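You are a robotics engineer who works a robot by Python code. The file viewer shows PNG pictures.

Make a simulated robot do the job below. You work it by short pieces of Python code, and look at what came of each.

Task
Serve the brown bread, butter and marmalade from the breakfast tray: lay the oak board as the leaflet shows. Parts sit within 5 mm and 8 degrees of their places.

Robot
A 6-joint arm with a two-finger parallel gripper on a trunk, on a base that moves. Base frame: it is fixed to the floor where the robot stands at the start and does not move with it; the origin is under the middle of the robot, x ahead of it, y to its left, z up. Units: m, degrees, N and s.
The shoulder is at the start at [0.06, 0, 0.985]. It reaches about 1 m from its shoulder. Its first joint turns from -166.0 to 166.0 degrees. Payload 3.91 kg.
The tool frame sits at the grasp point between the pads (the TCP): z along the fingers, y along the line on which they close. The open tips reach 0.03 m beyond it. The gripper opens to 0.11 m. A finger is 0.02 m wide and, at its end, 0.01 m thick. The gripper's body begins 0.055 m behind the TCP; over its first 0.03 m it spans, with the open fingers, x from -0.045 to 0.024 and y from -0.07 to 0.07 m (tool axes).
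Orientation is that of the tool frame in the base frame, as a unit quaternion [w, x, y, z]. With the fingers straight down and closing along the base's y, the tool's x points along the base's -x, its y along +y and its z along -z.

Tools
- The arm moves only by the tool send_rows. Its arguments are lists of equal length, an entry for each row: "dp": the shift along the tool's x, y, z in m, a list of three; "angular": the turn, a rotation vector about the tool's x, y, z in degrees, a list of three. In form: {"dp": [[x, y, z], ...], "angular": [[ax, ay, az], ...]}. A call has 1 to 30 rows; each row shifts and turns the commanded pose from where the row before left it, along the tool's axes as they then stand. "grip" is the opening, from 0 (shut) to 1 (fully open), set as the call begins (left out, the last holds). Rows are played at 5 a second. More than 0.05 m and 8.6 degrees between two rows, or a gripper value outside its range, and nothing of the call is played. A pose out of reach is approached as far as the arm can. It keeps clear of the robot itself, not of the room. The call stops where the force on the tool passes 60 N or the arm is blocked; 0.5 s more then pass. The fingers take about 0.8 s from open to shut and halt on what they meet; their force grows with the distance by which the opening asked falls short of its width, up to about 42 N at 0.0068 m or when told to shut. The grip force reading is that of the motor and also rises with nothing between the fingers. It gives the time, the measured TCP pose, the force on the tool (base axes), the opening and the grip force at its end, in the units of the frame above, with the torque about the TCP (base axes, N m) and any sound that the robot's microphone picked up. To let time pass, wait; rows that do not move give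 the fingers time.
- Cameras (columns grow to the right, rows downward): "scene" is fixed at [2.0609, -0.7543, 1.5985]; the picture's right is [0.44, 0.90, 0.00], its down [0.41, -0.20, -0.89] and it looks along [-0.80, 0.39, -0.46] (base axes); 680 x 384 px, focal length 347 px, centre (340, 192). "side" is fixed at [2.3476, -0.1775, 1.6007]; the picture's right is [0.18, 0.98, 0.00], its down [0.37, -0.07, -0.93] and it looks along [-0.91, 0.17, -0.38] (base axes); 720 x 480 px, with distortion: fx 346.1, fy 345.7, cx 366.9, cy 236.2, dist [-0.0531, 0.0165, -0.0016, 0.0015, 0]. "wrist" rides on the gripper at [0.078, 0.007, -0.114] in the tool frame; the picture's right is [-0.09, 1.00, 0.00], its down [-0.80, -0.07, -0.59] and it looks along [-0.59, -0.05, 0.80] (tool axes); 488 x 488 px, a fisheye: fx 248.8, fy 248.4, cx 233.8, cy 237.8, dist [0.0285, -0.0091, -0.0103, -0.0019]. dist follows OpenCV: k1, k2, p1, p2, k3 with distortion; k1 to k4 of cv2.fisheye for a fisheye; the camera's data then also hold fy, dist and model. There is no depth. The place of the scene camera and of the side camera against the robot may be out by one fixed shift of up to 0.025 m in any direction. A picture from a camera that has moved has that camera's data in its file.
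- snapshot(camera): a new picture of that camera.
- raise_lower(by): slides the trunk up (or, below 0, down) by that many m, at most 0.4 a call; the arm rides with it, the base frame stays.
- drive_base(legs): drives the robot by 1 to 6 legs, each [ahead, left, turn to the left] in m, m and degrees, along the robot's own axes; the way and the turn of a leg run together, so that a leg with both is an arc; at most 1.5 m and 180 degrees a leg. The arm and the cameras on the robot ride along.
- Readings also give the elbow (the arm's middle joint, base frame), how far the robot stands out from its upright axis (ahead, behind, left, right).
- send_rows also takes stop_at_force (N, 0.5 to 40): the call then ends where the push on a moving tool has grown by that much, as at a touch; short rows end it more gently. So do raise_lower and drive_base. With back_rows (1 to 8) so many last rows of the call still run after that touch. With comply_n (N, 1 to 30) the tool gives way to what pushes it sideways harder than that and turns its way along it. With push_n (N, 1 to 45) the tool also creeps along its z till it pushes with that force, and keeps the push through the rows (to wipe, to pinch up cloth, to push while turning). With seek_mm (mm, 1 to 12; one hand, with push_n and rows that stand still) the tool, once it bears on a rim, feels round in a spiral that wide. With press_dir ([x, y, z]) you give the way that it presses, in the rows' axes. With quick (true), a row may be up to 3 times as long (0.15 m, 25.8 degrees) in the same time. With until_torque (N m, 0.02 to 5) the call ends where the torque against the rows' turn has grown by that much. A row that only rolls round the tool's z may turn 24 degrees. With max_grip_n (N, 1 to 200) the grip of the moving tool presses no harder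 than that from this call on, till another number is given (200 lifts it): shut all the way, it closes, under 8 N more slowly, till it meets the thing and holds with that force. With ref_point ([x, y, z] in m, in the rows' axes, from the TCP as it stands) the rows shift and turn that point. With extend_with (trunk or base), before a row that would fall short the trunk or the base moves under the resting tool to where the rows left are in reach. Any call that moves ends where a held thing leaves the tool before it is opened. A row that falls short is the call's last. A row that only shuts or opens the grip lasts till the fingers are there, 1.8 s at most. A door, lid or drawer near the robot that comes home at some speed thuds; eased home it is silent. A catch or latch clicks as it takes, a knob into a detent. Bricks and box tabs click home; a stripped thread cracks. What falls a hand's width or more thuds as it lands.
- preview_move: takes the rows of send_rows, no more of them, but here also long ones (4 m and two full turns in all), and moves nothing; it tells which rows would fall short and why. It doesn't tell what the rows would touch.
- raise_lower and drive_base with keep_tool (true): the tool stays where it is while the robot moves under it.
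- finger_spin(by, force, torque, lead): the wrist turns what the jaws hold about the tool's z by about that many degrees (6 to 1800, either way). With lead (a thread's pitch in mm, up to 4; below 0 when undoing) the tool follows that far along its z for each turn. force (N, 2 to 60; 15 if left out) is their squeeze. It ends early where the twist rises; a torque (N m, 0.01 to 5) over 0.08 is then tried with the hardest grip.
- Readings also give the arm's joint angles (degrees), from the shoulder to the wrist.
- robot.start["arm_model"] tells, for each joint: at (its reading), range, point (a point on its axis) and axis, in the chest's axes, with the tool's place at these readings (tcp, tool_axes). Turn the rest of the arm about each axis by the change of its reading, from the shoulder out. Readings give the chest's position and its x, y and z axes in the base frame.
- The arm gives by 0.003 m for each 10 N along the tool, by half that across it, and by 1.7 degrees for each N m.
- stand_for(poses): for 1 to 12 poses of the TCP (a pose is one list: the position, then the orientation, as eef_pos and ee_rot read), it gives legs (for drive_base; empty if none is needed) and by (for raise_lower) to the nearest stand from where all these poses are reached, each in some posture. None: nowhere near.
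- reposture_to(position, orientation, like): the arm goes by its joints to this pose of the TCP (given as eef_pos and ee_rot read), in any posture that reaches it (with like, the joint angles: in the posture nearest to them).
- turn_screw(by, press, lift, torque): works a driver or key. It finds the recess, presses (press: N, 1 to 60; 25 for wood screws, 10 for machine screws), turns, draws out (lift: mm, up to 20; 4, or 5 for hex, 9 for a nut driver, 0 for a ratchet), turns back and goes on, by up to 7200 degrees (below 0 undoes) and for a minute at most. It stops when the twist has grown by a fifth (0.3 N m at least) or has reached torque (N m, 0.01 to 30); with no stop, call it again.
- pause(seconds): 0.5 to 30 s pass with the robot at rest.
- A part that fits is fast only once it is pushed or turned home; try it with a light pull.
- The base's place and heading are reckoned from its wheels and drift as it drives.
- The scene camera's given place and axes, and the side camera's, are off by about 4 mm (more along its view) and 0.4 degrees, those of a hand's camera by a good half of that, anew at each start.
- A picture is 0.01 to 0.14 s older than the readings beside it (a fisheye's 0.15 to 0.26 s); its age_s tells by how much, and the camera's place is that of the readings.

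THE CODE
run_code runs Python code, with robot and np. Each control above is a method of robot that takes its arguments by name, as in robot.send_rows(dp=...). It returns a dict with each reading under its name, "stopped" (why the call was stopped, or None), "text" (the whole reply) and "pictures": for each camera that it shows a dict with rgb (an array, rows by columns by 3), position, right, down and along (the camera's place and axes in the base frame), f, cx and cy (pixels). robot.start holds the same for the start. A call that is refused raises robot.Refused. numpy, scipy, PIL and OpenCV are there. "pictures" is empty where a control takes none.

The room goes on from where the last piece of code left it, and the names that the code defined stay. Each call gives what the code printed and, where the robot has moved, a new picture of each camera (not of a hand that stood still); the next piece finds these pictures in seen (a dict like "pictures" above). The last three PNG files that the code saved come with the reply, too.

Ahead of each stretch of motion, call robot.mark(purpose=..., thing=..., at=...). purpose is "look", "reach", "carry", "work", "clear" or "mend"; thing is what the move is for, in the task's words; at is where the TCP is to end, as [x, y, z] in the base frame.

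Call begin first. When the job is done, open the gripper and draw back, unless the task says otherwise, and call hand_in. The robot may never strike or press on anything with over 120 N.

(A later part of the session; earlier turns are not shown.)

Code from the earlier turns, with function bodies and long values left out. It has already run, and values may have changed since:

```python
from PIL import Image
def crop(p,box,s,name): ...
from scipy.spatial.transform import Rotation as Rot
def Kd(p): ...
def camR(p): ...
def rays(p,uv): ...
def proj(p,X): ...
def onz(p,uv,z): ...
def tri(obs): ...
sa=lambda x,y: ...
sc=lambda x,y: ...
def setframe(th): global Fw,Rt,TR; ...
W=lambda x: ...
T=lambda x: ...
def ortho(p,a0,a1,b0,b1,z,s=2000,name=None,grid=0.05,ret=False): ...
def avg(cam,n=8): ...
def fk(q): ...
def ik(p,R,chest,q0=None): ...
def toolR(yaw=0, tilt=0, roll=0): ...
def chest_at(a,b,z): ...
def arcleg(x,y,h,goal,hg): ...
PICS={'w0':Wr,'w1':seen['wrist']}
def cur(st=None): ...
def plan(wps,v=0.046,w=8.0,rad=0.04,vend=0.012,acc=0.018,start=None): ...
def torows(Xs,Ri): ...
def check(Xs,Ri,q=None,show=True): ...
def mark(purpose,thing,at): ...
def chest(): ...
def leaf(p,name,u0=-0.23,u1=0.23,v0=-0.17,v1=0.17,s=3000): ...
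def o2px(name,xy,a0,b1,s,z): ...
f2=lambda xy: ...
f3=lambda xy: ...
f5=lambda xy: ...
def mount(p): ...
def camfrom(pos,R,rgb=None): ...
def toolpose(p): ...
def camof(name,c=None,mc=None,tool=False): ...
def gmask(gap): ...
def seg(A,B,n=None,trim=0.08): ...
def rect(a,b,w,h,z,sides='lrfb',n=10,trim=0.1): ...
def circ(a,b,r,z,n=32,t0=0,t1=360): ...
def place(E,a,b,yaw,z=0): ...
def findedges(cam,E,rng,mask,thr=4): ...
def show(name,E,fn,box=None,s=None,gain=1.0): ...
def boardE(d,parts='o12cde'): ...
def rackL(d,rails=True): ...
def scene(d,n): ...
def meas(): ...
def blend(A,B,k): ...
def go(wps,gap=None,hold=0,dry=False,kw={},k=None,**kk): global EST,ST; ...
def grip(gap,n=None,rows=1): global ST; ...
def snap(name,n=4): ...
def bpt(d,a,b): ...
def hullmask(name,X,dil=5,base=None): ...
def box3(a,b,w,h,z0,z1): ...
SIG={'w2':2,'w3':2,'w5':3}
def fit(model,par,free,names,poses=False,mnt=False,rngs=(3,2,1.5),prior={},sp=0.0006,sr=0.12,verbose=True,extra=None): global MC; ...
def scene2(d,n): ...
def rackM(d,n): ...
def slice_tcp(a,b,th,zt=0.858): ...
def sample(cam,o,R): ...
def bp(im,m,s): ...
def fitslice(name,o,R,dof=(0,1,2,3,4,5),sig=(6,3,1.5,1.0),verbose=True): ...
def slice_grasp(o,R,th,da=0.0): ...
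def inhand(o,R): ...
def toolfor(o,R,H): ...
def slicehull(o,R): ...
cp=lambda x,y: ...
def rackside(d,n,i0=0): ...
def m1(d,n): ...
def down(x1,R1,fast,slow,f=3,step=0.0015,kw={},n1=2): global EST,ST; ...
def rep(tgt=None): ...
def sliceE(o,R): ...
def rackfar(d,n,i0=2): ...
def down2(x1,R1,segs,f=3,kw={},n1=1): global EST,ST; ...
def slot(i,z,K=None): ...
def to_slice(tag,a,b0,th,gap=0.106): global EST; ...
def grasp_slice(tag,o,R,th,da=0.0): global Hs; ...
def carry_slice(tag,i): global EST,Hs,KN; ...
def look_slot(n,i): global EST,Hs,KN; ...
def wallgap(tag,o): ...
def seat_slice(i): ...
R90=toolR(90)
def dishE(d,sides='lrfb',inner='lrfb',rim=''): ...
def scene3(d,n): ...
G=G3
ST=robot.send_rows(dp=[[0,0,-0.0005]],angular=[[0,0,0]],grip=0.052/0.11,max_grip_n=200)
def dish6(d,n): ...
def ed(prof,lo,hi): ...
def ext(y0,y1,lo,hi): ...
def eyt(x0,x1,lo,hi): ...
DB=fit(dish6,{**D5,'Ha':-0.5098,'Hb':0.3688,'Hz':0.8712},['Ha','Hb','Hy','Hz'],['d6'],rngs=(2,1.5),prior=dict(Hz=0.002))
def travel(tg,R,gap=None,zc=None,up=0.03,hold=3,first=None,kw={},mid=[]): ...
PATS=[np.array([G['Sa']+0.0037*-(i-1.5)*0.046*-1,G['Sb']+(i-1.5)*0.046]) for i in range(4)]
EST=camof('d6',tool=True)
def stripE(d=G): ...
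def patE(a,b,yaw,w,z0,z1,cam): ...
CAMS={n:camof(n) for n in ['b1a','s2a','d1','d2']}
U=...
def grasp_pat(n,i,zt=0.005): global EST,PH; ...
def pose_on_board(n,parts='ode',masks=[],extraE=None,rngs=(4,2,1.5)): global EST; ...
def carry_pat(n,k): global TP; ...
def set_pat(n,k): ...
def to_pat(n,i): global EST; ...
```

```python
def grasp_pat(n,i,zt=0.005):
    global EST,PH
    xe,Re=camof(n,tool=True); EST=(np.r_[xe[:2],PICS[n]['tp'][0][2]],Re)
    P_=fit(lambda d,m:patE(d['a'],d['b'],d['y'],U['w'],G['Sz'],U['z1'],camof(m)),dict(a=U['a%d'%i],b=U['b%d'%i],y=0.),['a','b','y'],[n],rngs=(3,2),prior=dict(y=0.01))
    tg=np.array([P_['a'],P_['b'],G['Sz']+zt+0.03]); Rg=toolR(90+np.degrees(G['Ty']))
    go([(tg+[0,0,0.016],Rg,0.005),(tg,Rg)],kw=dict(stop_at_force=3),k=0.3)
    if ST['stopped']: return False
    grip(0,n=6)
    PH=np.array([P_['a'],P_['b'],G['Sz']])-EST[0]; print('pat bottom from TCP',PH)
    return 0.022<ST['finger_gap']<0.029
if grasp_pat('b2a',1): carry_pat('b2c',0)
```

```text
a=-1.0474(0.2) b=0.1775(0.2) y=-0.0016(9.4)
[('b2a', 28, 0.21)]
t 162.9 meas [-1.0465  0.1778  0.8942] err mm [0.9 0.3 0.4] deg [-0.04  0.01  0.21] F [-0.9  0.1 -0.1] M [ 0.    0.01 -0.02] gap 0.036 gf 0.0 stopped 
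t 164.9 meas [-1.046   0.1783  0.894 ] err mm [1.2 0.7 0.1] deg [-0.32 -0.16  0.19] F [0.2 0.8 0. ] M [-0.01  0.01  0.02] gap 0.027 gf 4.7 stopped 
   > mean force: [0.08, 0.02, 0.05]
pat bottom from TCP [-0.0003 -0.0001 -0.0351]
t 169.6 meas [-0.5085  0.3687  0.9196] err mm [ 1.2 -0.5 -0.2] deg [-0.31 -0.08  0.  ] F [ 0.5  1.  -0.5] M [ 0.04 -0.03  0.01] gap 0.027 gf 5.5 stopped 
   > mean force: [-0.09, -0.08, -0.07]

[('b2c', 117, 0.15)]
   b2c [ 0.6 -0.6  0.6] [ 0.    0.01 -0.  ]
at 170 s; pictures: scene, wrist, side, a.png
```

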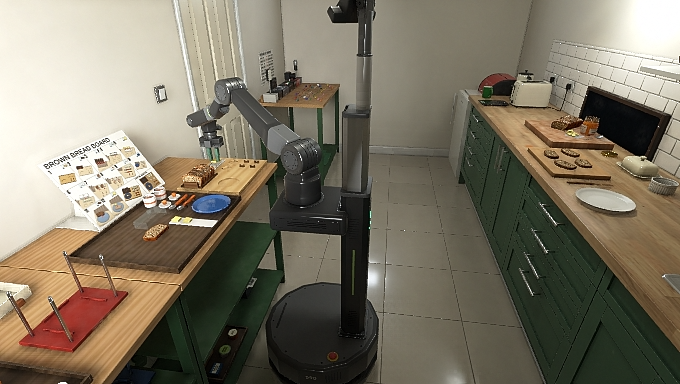

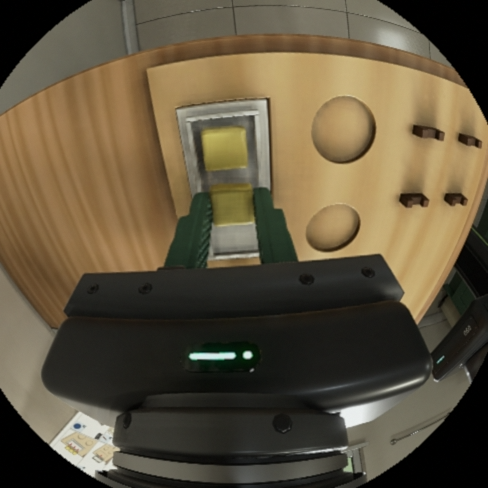

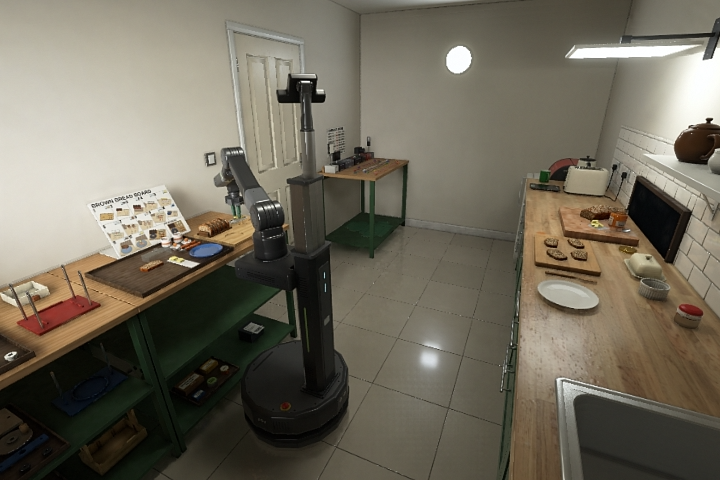

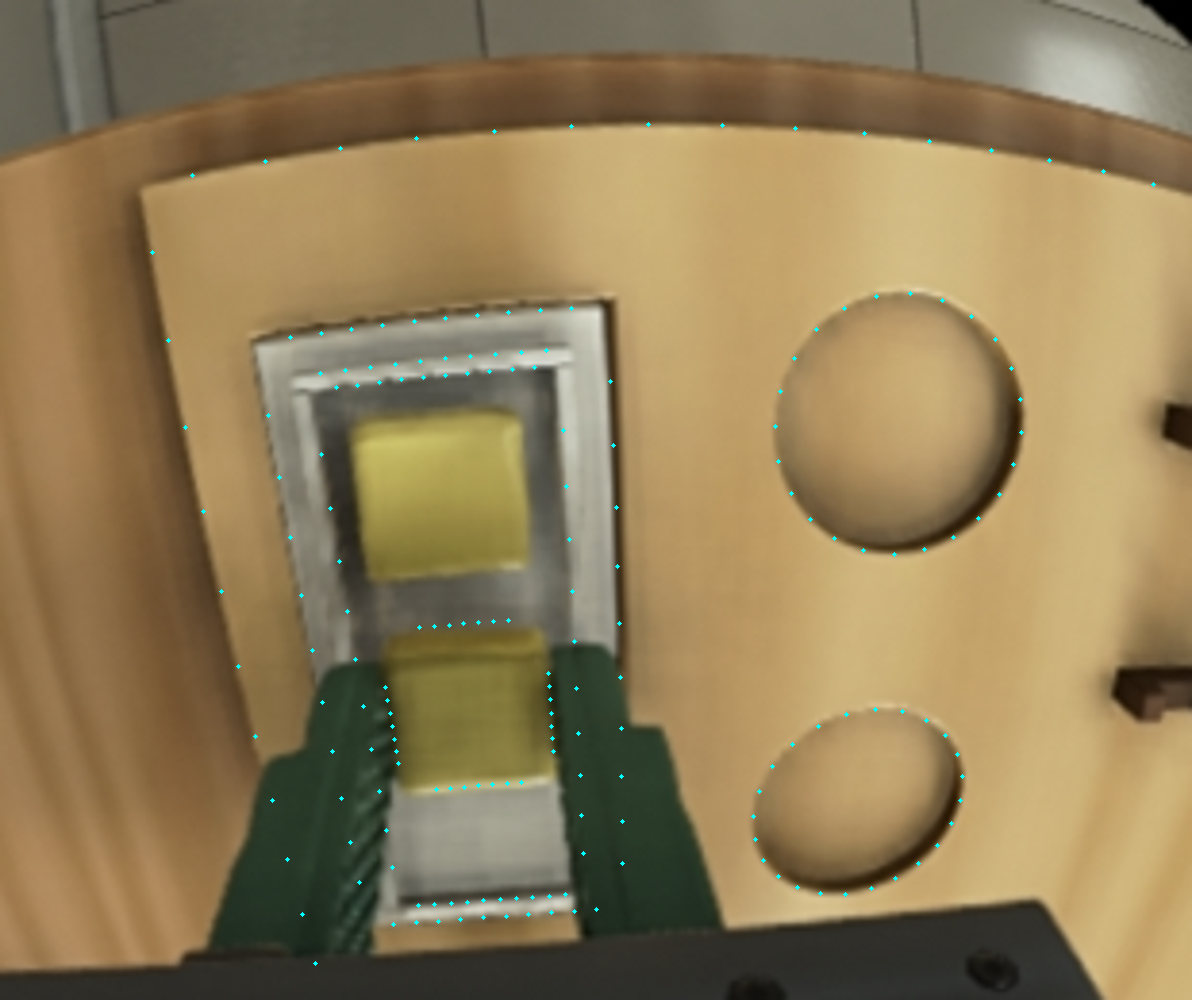

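```python
def where_pat(n,a,b,z):
    return fit(lambda d,m:patE(d['a'],d['b'],d['y'],U['w'],z,z+.0105,camof(m)),dict(a=a,b=b,y=0.),['a','b','y'],[n],rngs=(4,3,2),prior=dict(y=0.2))
where_pat('b2c',DB['Ha']+0.0356,DB['Hb'],DB['Hz']); print('target',DB['Ha']+0.0356,DB['Hb'])
set_pat('b2c',0)
to_pat('b3a',2)
```

```text
a=-0.4751(0.2) b=0.3693(0.2) y=0.0189(25.9)
[('b2c', 28, 0.39)]
target -0.4743679985385498 0.36908790341220715
a=-0.5084(0.6) z=0.8849(0.8)
[('b2c', 11, 0.28)]
t 171.6 meas [-0.509   0.3686  0.9074] err mm [ 0.9 -0.5  6. ] deg [0.2  0.06 0.04] F [0.2 0.8 0.7] M [ 0.   -0.02  0.01] gap 0.027 gf 5.1 stopped stopped in row 7: the force on the tool changed by as much as was asked; th
EST [-0.51    0.3691  0.908 ]
tips above dish floor 0.007334112692864547
t 172.3 meas [-0.5089  0.3683  0.9074] err mm [ 1.1 -0.7 -0.6] deg [0.1  0.13 0.04] F [0.1 0.3 0.7] M [ 0.01 -0.02  0.05] gap 0.0361 gf 0.1 stopped 
   > mean force: [-0.23, -0.14, 0.73]
t 177.1 meas [-1.0474  0.2232  0.9205] err mm [-0.1  0.2 -1.5] deg [0.12 0.04 0.03] F [ 0.4 -1.1 -0.1] M [-0.03  0.01  0.02] gap 0.0361 gf 0.0 stopped 
   > mean force: [0.0, -0.1, -0.08]

[('b3a', 51, 0.04)]
   b3a [-1.   0.4  1.9] [0.   0.   0.02]
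at 177 s; pictures: scene, wrist, side, a.png
```

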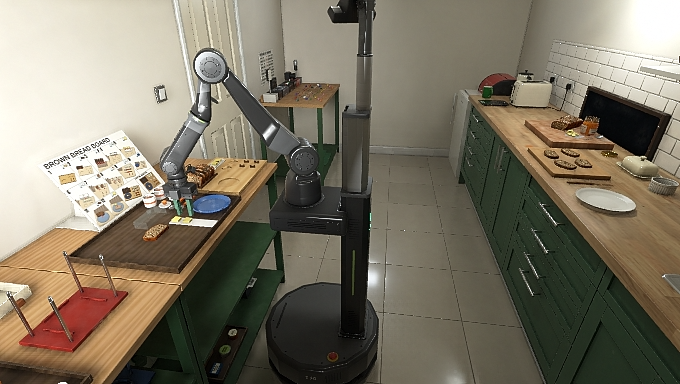

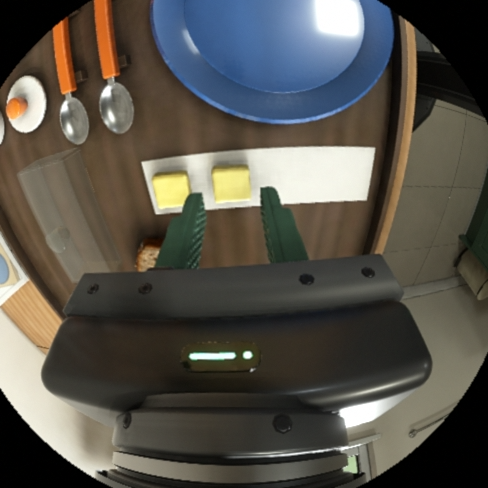

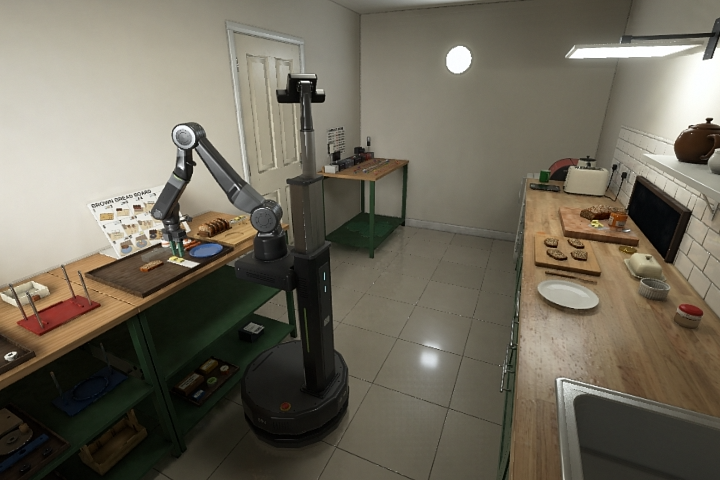

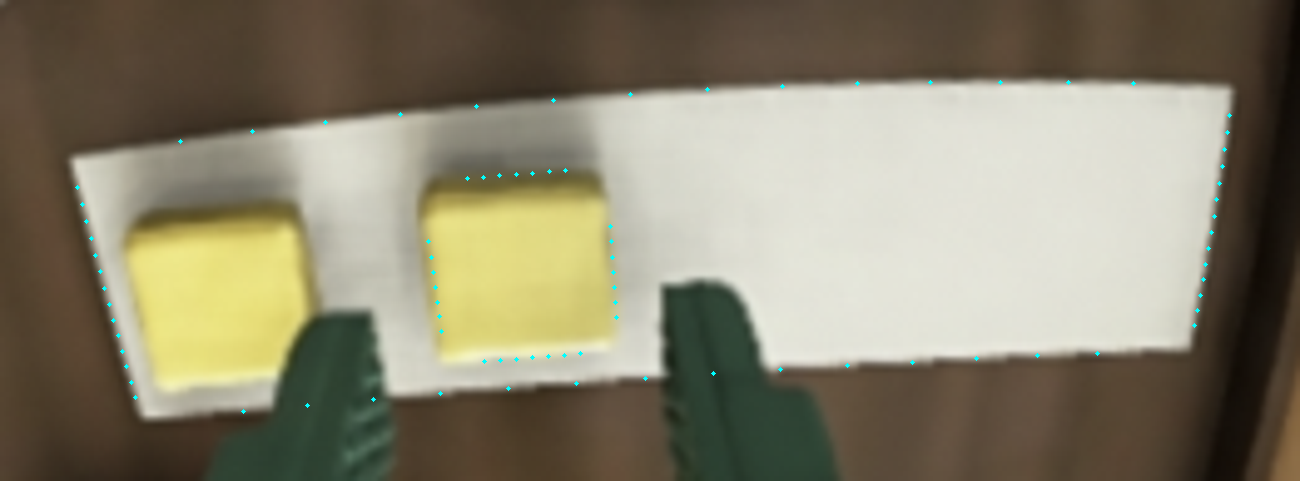

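```python
if grasp_pat('b3a',2):
    carry_pat('b3c',-1)
    where_pat('b3c',DB['Ha'],DB['Hb'],DB['Hz']); print('target',DB['Ha'],DB['Hb'])
```

```text
a=-1.0472(0.2) b=0.2235(0.2) y=-0.0024(9.3)
[('b3a', 27, 0.17)]
t 178.7 meas [-1.0455  0.2235  0.8938] err mm [ 1.7 -0.  -0. ] deg [-0.04 -0.08 -0.25] F [ 0.2 -0.1 -0.5] M [ 0.01 -0.01 -0.03] gap 0.0361 gf 0.1 stopped 
t 180.4 meas [-1.0458  0.224   0.8947] err mm [0.9 0.5 0.9] deg [-0.08 -0.18 -0.12] F [-0.2 -0.6  0.8] M [0.01 0.01 0.  ] gap 0.0267 gf 11.3 stopped 
   > mean force: [0.1, -0.08, 0.03]
pat bottom from TCP [-0.0005  0.     -0.035 ]
t 184.9 meas [-0.5441  0.3682  0.9201] err mm [ 0.9 -0.9  0.5] deg [ 0.1  -0.06  0.15] F [-0.1 -0.2  0.3] M [0.02 0.01 0.01] gap 0.0269 gf 5.7 stopped 
   > mean force: [0.04, 0.02, -0.21]

[('b3c', 108, 0.2)]
   b3c [ 0.2 -0.6 -0.7] [ 0.08 -0.04  0.03]
a=-0.5095(0.2) b=0.3688(0.2) y=-0.0186(25.1)
[('b3c', 27, 0.32)]
target -0.5099679985385498 0.36908790341220715
at 185 s; pictures: scene, wrist, side, a.png
```

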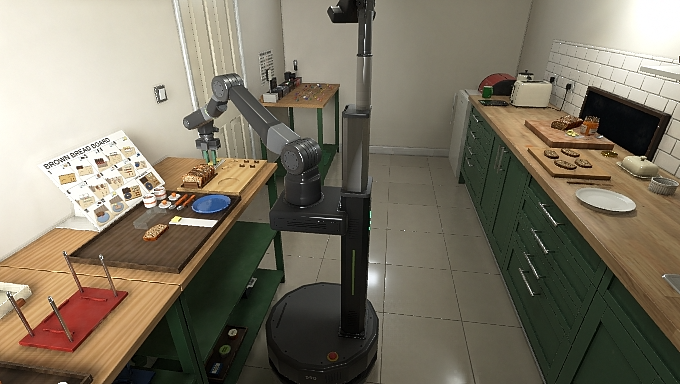

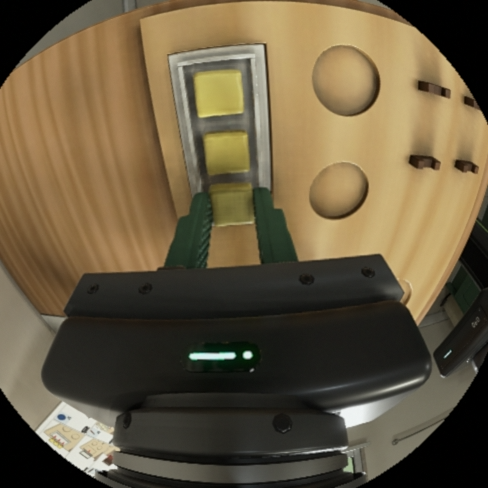

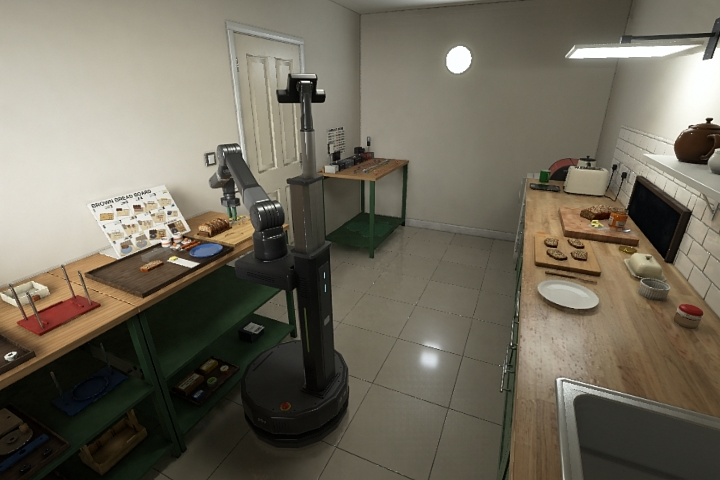

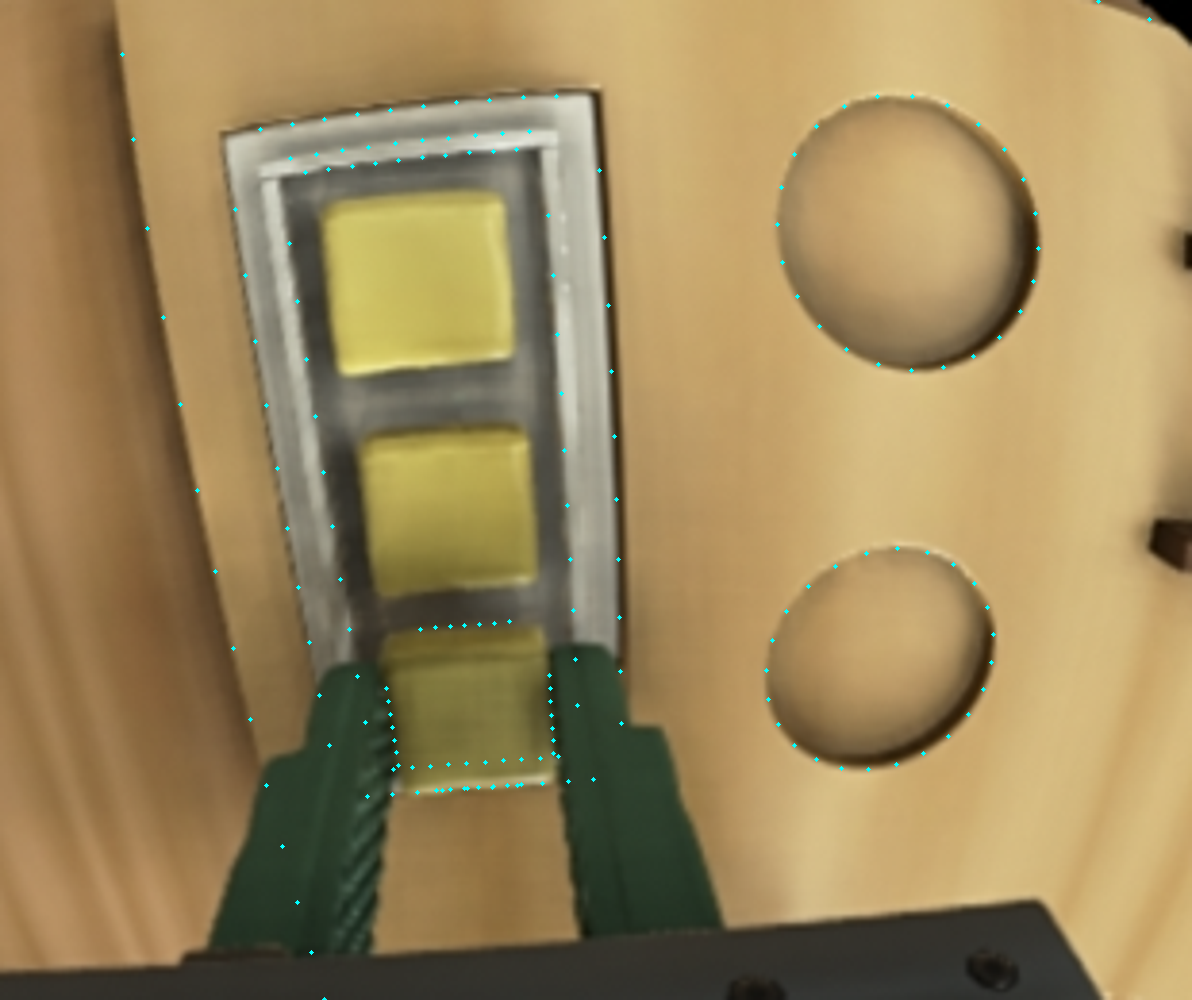

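```python
set_pat('b3c',-1)
tg=np.array([-1.0615,0.370,0.948]); mark('reach','butter dish cover',[tg[0],tg[1],0.90])
travel(tg,R90,gap=0.068,zc=0.995,up=0.025)
snap('c1',8)
im=ortho(camof('c1'),-1.16,-0.97,0.31,0.43,0.888,7000,grid=0.01); Image.fromarray((255*(im/255.)**0.7).astype(np.uint8)).save('a.png')
im=ortho(camof('c1'),-1.16,-0.97,0.31,0.43,0.858,7000,grid=0.01); Image.fromarray((255*(im/255.)**0.7).astype(np.uint8)).save('b.png')
```

```text
a=-0.5454(0.4) z=0.8844(0.7)
[('b3c', 14, 0.22)]
t 186.8 meas [-0.5449  0.3694  0.9069] err mm [-0.3  0.3  5.6] deg [-0.03  0.02 -0.37] F [0.6 1.1 1.7] M [-0.04 -0.01  0.  ] gap 0.0269 gf 5.5 stopped stopped in row 7: the force on the tool changed by as much as was asked; th
EST [-0.5446  0.3691  0.9061]
tips above dish floor 0.005403094485594173
t 187.6 meas [-0.5448  0.3697  0.9066] err mm [-0.3  0.6  0.5] deg [-0.02  0.04 -0.35] F [-0.1 -0.3 -0.1] M [ 0.    0.01 -0.04] gap 0.0359 gf 0.1 stopped 
   > mean force: [0.09, 0.21, 0.21]
t 192.3 meas [-1.0614  0.3723  0.949 ] err mm [0.1 2.3 1. ] deg [-0.14  0.01 -0.33] F [1.  0.1 0.1] M [-0.    0.04 -0.03] gap 0.0677 gf 0.1 stopped 
   > mean force: [0.11, -0.05, -0.18]
at 192 s; pictures: scene, wrist, side, a.png, b.png
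```

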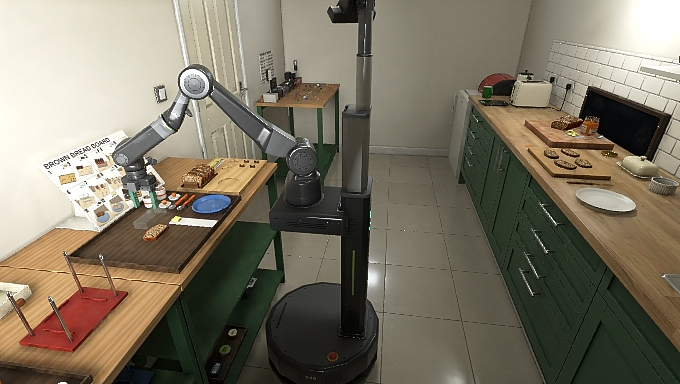

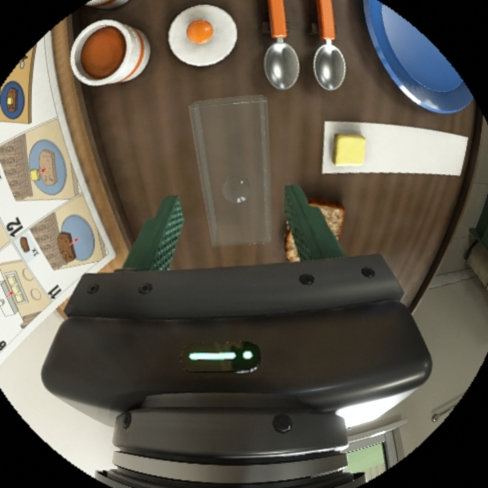

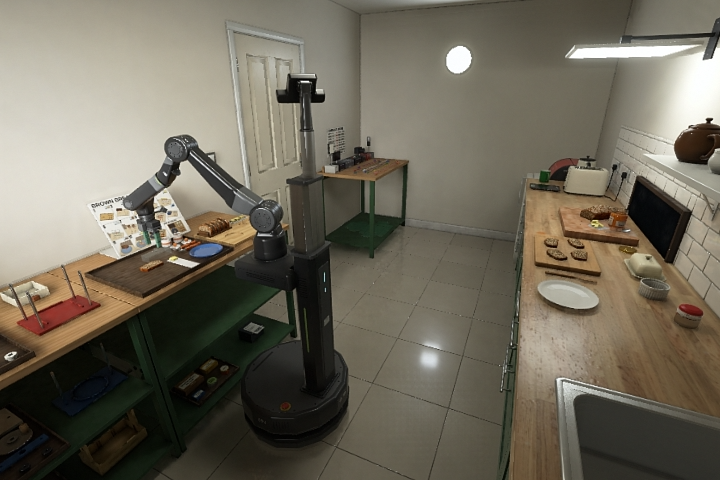

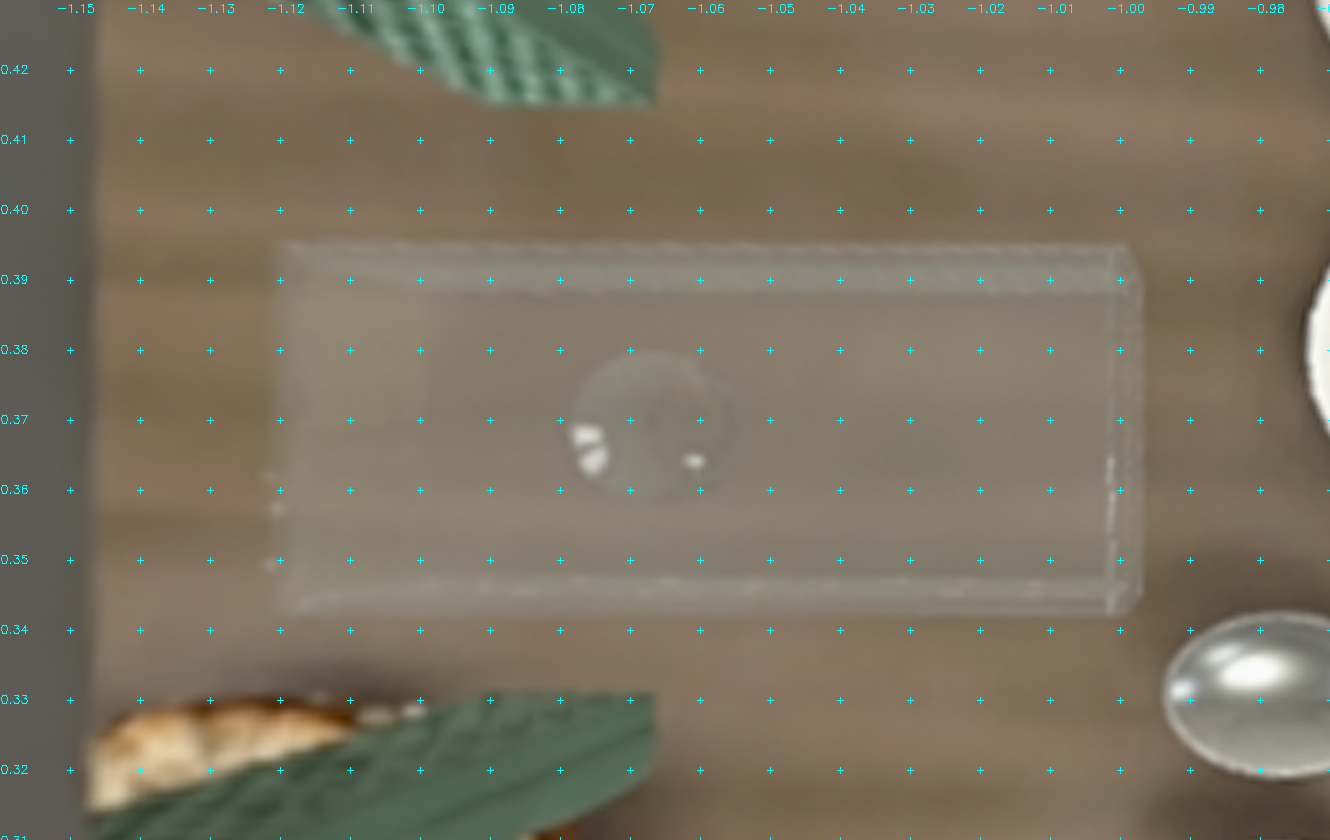

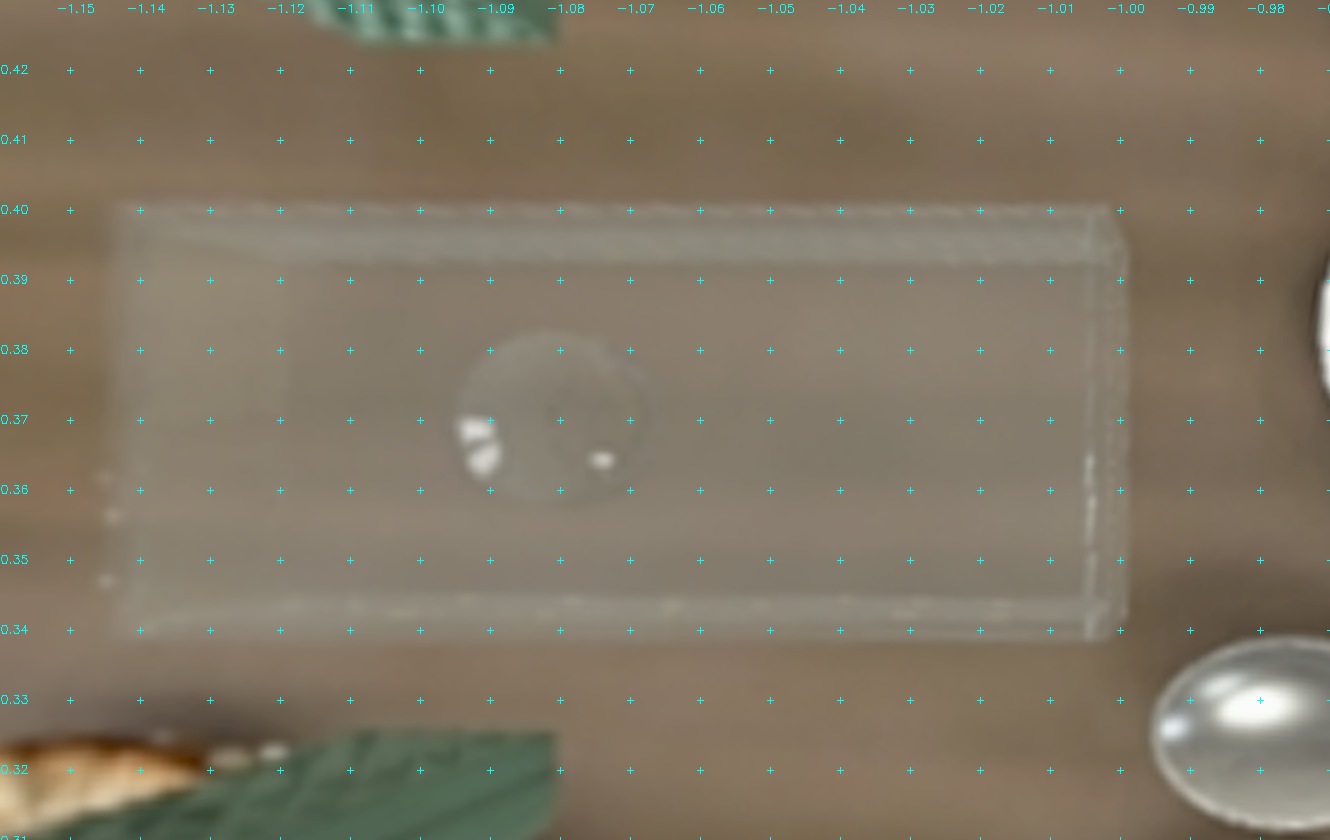

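```python
def coverE(d,n=None):
    E=[rect(0,0,d['w'],d['h'],d['z1'],'fb',n=20,trim=.05),rect(0,0,d['w'],d['h'],d['z1'],'l',n=10),rect(0,0,d['w'],d['h'],d['z0'],'r',n=12)]
    return place(np.vstack(E),d['a'],d['b'],d['y'])
CV=dict(a=-1.060,b=0.3689,y=0.,w=0.1225,h=0.0535,z1=0.888,z0=0.858)
import builtins
CV=fit(coverE,CV,['a','b','y','w','h'],['c1'],rngs=(2,1.5))
tg=np.array([CV['a'],CV['b'],0.900]); Rg=toolR(90+np.degrees(CV['y']))
go([(tg+[0,0,0.035],Rg,0.005),(tg,Rg)],kw=dict(stop_at_force=3),k=0.3)
assert not ST['stopped']
grip(0,n=16,rows=3)
snap('c2',8)
C2=fit(coverE,CV,['a','b','y','h'],['c2'],rngs=(3,2,1.5))
show('c2',coverE(C2),'a.png',box=(130,60,340,280),gain=1.5)
print(EST[0])
```

```text
a=-1.0601(0.2) b=0.3687(0.1) y=-0.0007(2.7) w=0.1225(0.4) h=0.0532(0.2)
[('c1', 62, 0.12)]
t 194.7 meas [-1.0595  0.3692  0.901 ] err mm [0.6 0.5 1. ] deg [-0.14 -0.15  0.21] F [1.1 0.  0.6] M [ 0.02  0.01 -0.01] gap 0.0677 gf 0.0 stopped 
t 196.5 meas [-1.0597  0.3696  0.9015] err mm [0.2 0.7 1.2] deg [-0.04 -0.07  0.14] F [-0.2  0.2 -0.7] M [-0.01 -0.01  0.  ] gap 0.0544 gf 16.2 stopped 
   > mean force: [0.02, 0.01, -0.04]
a=-1.0612(0.1) b=0.3689(0.1) y=-0.0071(3.1) h=0.0527(0.2)
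[('c2', 30, 0.09)]
[-1.0599  0.3689  0.9003]
at 197 s; pictures: scene, wrist, side, a.png
```

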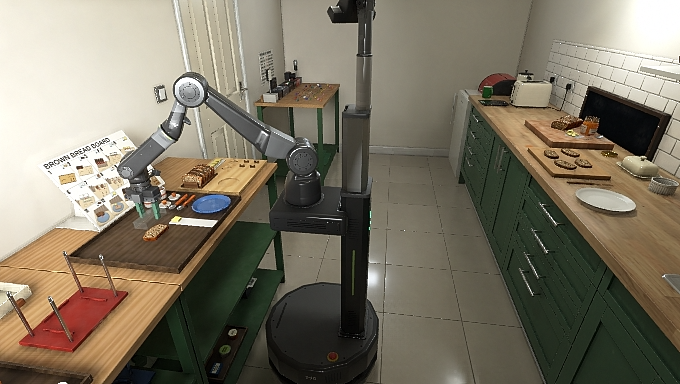

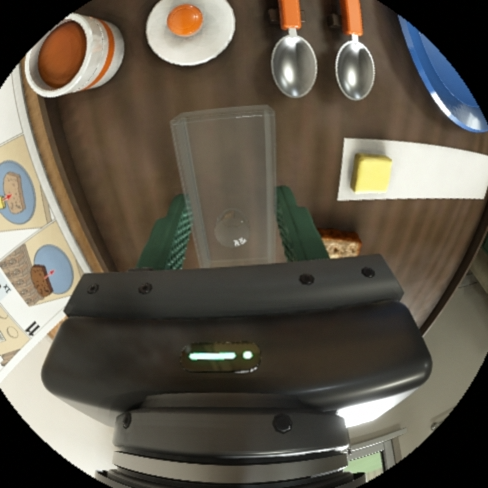

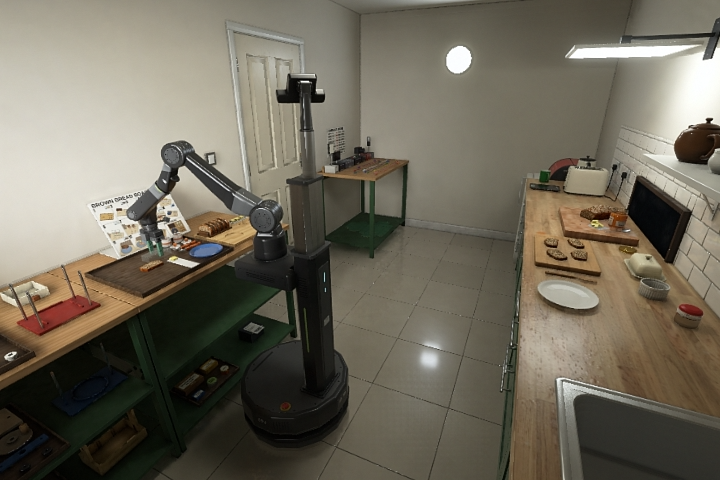

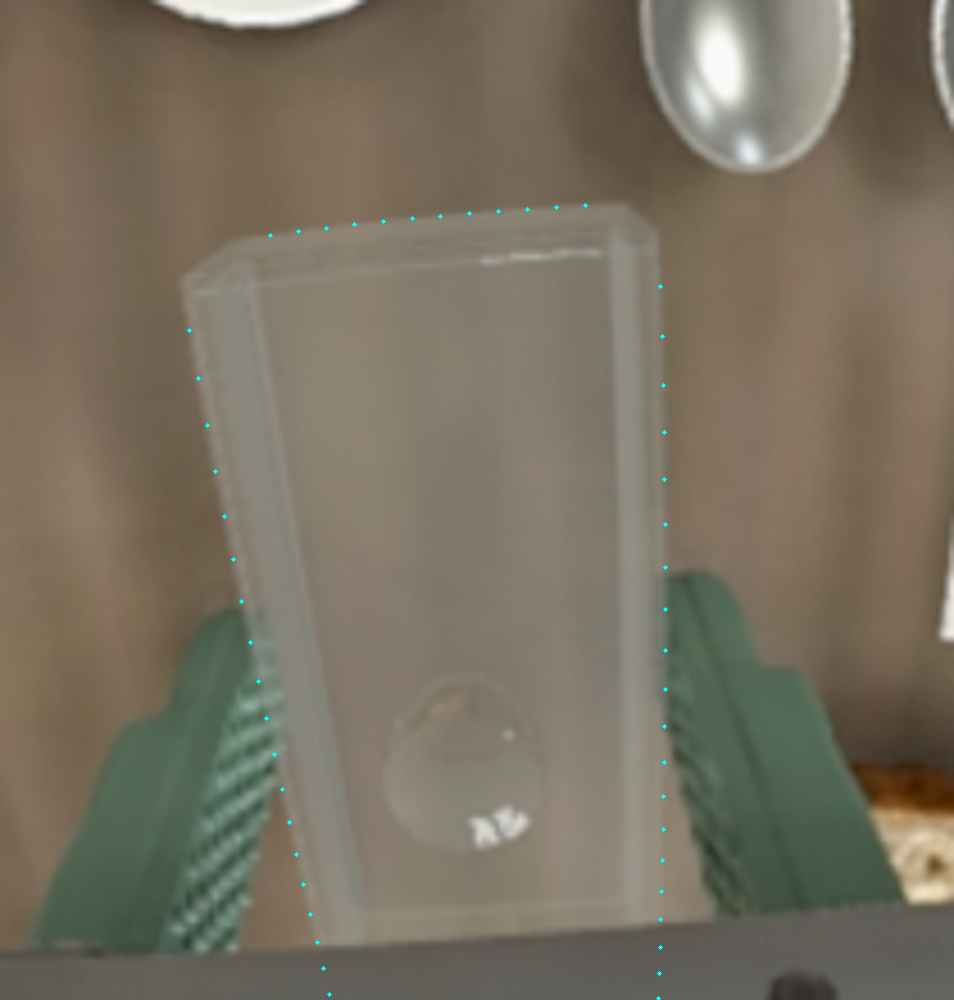

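```python
CH=np.array([C2['a']+0.06125-0.06225,C2['b'],0.858])-EST[0]; print(CH); zc0=EST[0][2]; Rc0=EST[1]
print(Rot.from_matrix(EST[1]@R90.T).as_rotvec())
tg=np.array([DB['Ha'],DB['Hb'],0.8855])-CH
mark('carry','butter dish cover',tg-[0,0,0.0145])
x=EST[0]
go([([x[0],x[1],1.005],EST[1],0.035),([tg[0],tg[1],1.005],R90,0.04),(tg,R90)],hold=4)
snap('c3',8); c=EST[0]+CH
pose_on_board('c3',masks=[box3(c[0],c[1],.13,.06,c[2]-.015,c[2]+.03)])
c=EST[0]+CH; print('cover',c,'dish',DB['Ha'],DB['Hb'],DB['Hy'])
C3=dict(a=c[0],b=c[1],y=0.,w=0.1245,h=0.0548,z1=c[2]+0.026,z0=c[2])
show('c3',np.vstack([coverE(C3),dishE(DB,'r','','r')]),'a.png',box=(130,60,340,280),gain=1.0)
show('c3',np.array([[0,0,0,1,0,0.]]),'b.png',box=(150,70,310,190),gain=1.0)
```

```text
[-0.0023  0.     -0.0423]
[-0.0007 -0.0008  0.0003]
t 201.6 meas [-0.5059  0.3708  0.9283] err mm [1.8 1.7 0.5] deg [ 0.01 -0.08  0.16] F [ 0.4  0.  -1.1] M [-0.02 -0.01 -0.01] gap 0.0544 gf 16.6 stopped 
   > mean force: [0.06, -0.14, -1.36]

[('c3', 75, 0.14)]
   c3 [-0.4  0.4  0.3] [ 0.05  0.01 -0.01]
cover [-0.5092  0.3705  0.8861] dish -0.5099679985385498 0.36908790341220715 -0.0008797919930903504
at 202 s; pictures: scene, wrist, side, a.png, b.png
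```

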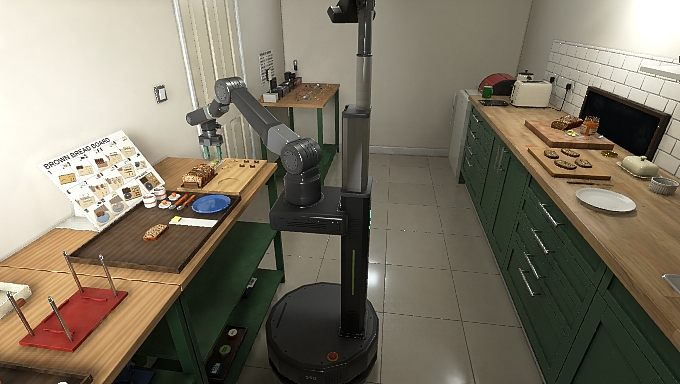

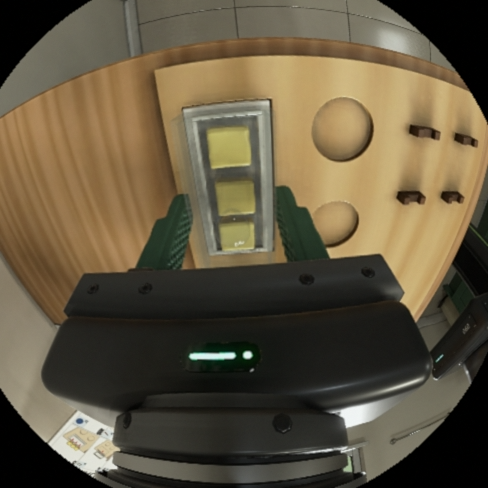

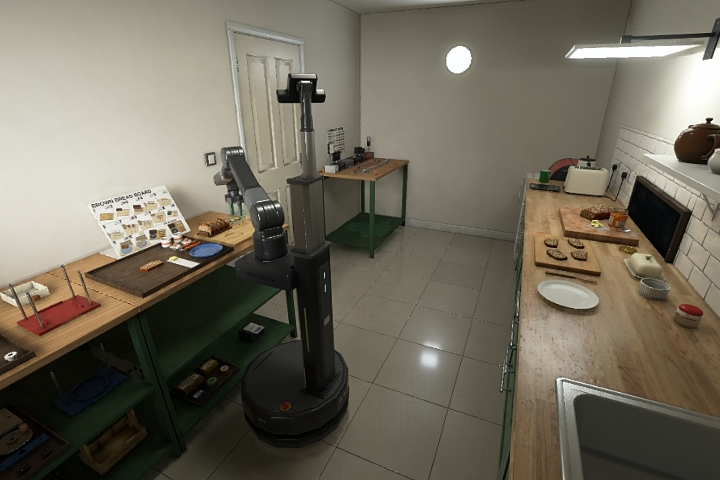

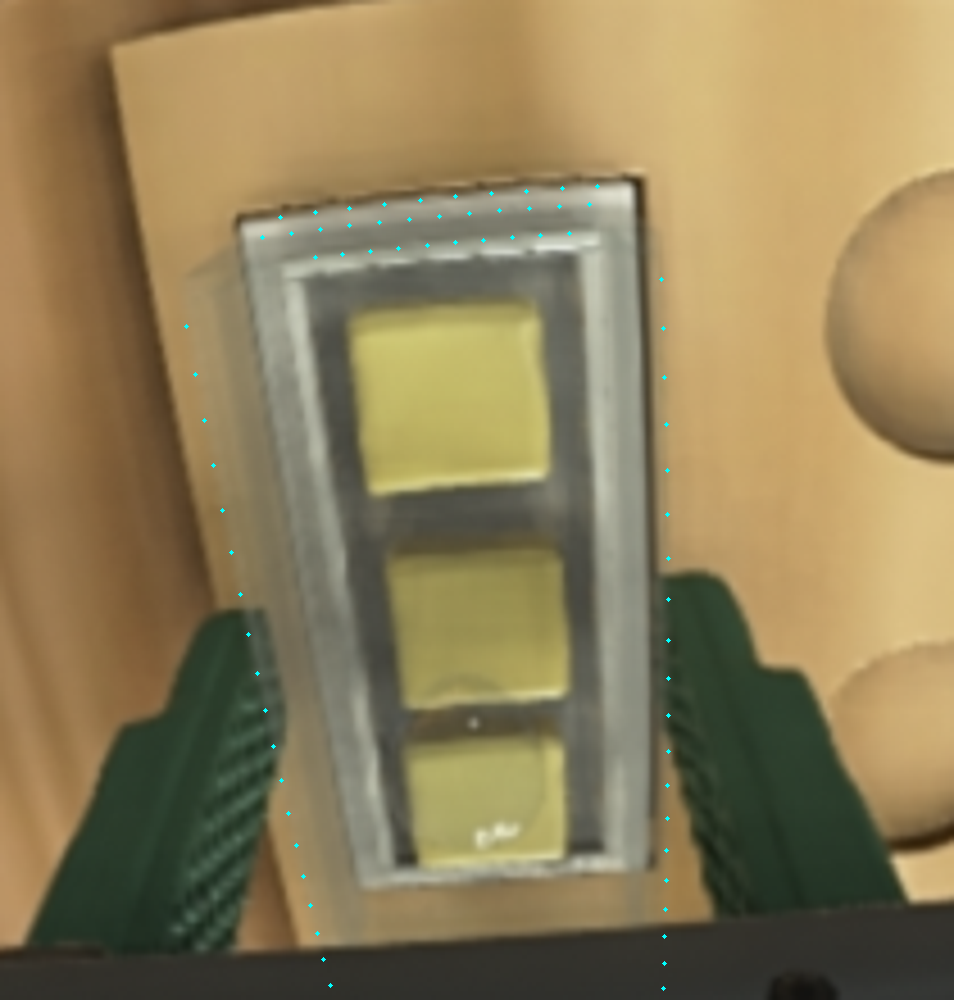

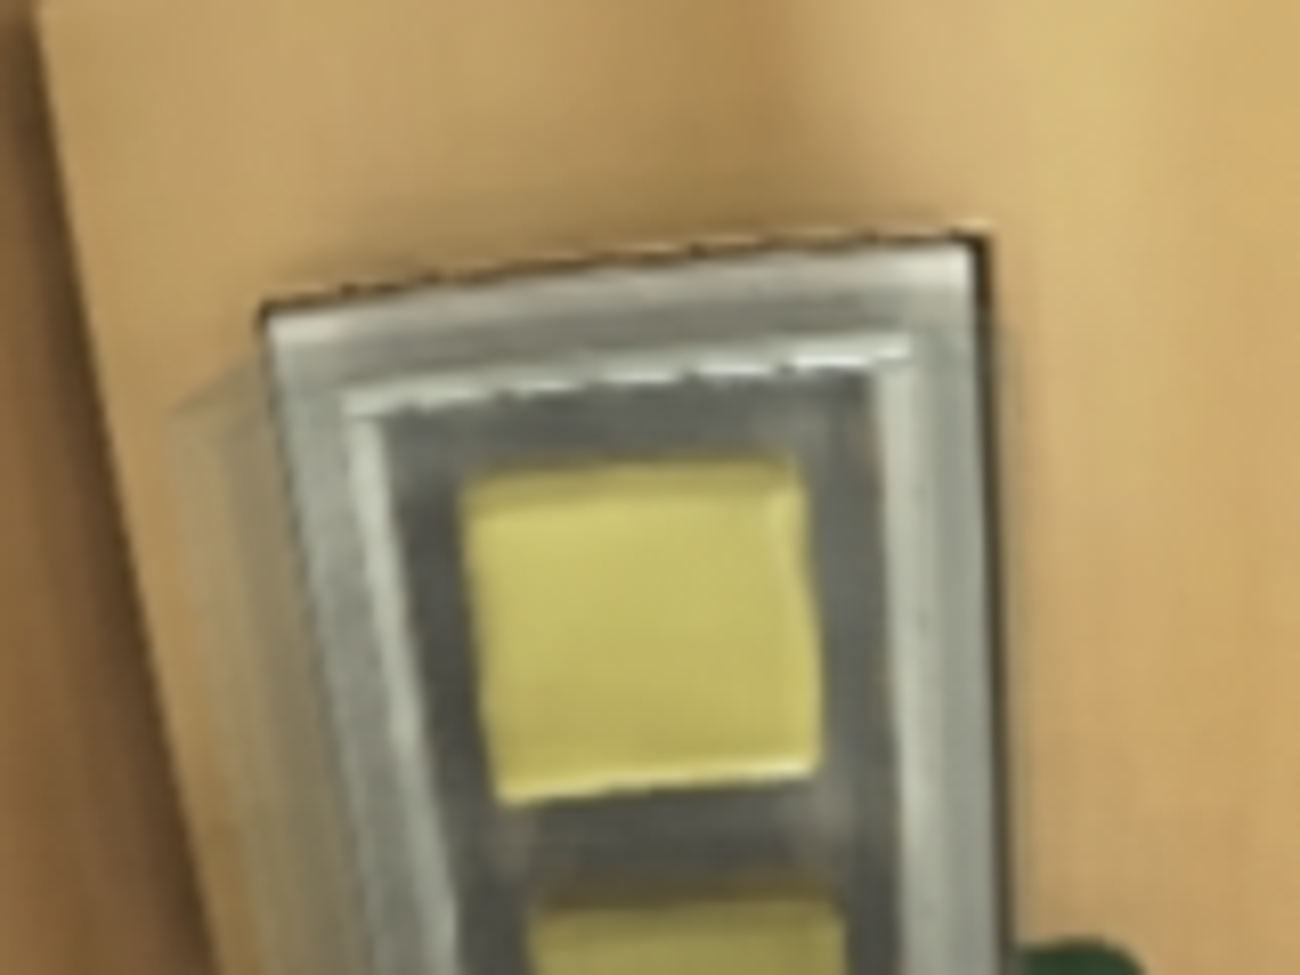

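```python
x1=EST[0]+[DB['Ha']-c[0]+0.0005,DB['Hb']-c[1]+0.0003,-0.004]
down2(x1,Rot.from_euler('z',0.001).as_matrix()@R90,[(0.004,0.002),(0.011,0.0015)],f=3,n1=2)
print('cover bottom',EST[0][2]+CH[2],'dish plate',DB['Hz'],'rim',DB['Iz'])
```

```text
t 203.2 meas [-0.5075  0.369   0.9205] err mm [-0.3 -0.4 11.1] deg [-0.19 -0.14  0.09] F [-0.2 -0.1 -1.2] M [-0.01  0.    0.02] gap 0.0544 gf 17.0 stopped stopped in row 6: the force on the tool changed by as much as was asked; th
EST [-0.5072  0.3694  0.9205]
cover bottom 0.8782332860719515 dish plate 0.870683000417716 rim 0.8753451194548543
at 203 s; pictures: scene, wrist, side
```

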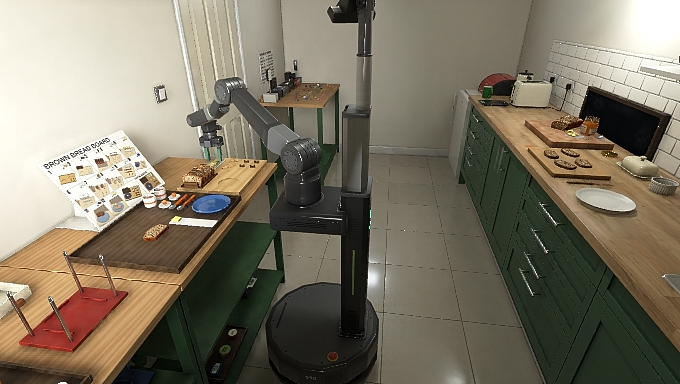

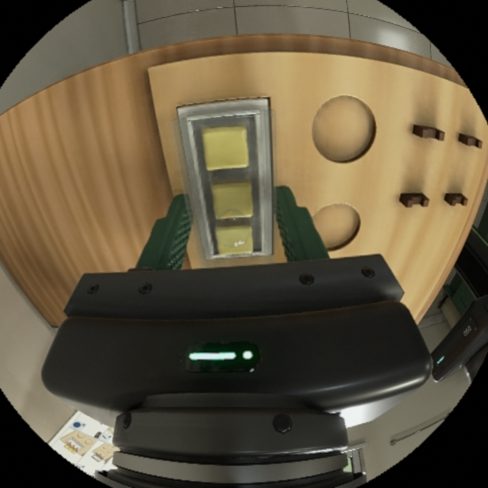

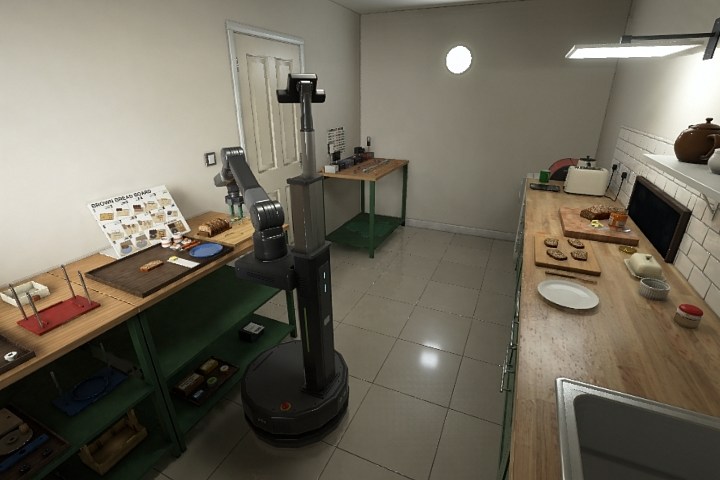

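```python
snap('c4',8); c=EST[0]+CH
pose_on_board('c4',masks=[box3(c[0],c[1],.13,.06,c[2]-.015,c[2]+.03)])
DC=fit(lambda d,n:dishE(d,'r','lrfb','r'),DB,['Ha','Hb','Hy'],['c4'],rngs=(2,1.5))
c=EST[0]+CH; print('cover',c,'tool yaw',Rot.from_matrix(EST[1]@R90.T).as_rotvec())
def cin(d,n): return place(np.vstack([rect(0,0,0.11,d['hi'],d['z0'],'fb',n=20,trim=.05),rect(0,0,0.12,d['h'],d['z1'],'fb',n=20,trim=.05)]),d['a'],d['b'],d['y'])
for n_ in ['c1','c2']:
    ci=fit(cin,{**(CV if n_=='c1' else C2),'hi':0.048,'h':0.0548,'z1':0.884},['b','y','hi','z1'],[n_],rngs=(2,1.5)); print(camof(n_,tool=True)[0],Rot.from_matrix(camof(n_,tool=True)[1]@R90.T).as_rotvec())
im=ortho(camof('c2'),-1.13,-0.985,0.33,0.41,0.858,9000,grid=0.01).astype(float); Image.fromarray(np.clip((im-60)*3,0,255).astype(np.uint8)).save('a.png')
im=ortho(camof('c4'),-0.58,-0.435,0.33,0.41,0.876,9000,'b.png',grid=0.01)
```

```text
[('c4', 76, 0.15)]
   c4 [-1.4 -0.9  0.5] [ 0.02  0.01 -0.01]
Ha=-0.5098(0.1) Hb=0.3693(0.1) Hy=0.0012(4.0)
[('c4', 56, 0.24)]
cover [-0.5109  0.3685  0.8787] tool yaw [0.0003 0.0002 0.0009]
b=0.3688(0.1) y=-0.0015(2.3) hi=0.0479(0.2) z1=0.8832(0.6)
[('c1', 80, 0.14)]
[-1.0615  0.3714  0.9486] [-0.0015  0.0001 -0.0034]
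b=0.3688(0.1) y=-0.0045(2.4) hi=0.0477(0.2) z1=0.8837(0.6)
[('c2', 58, 0.18)]
[-1.0599  0.3689  0.9003] [-0.0007 -0.0008  0.0003]
at 203 s; pictures: a.png, b.png
```

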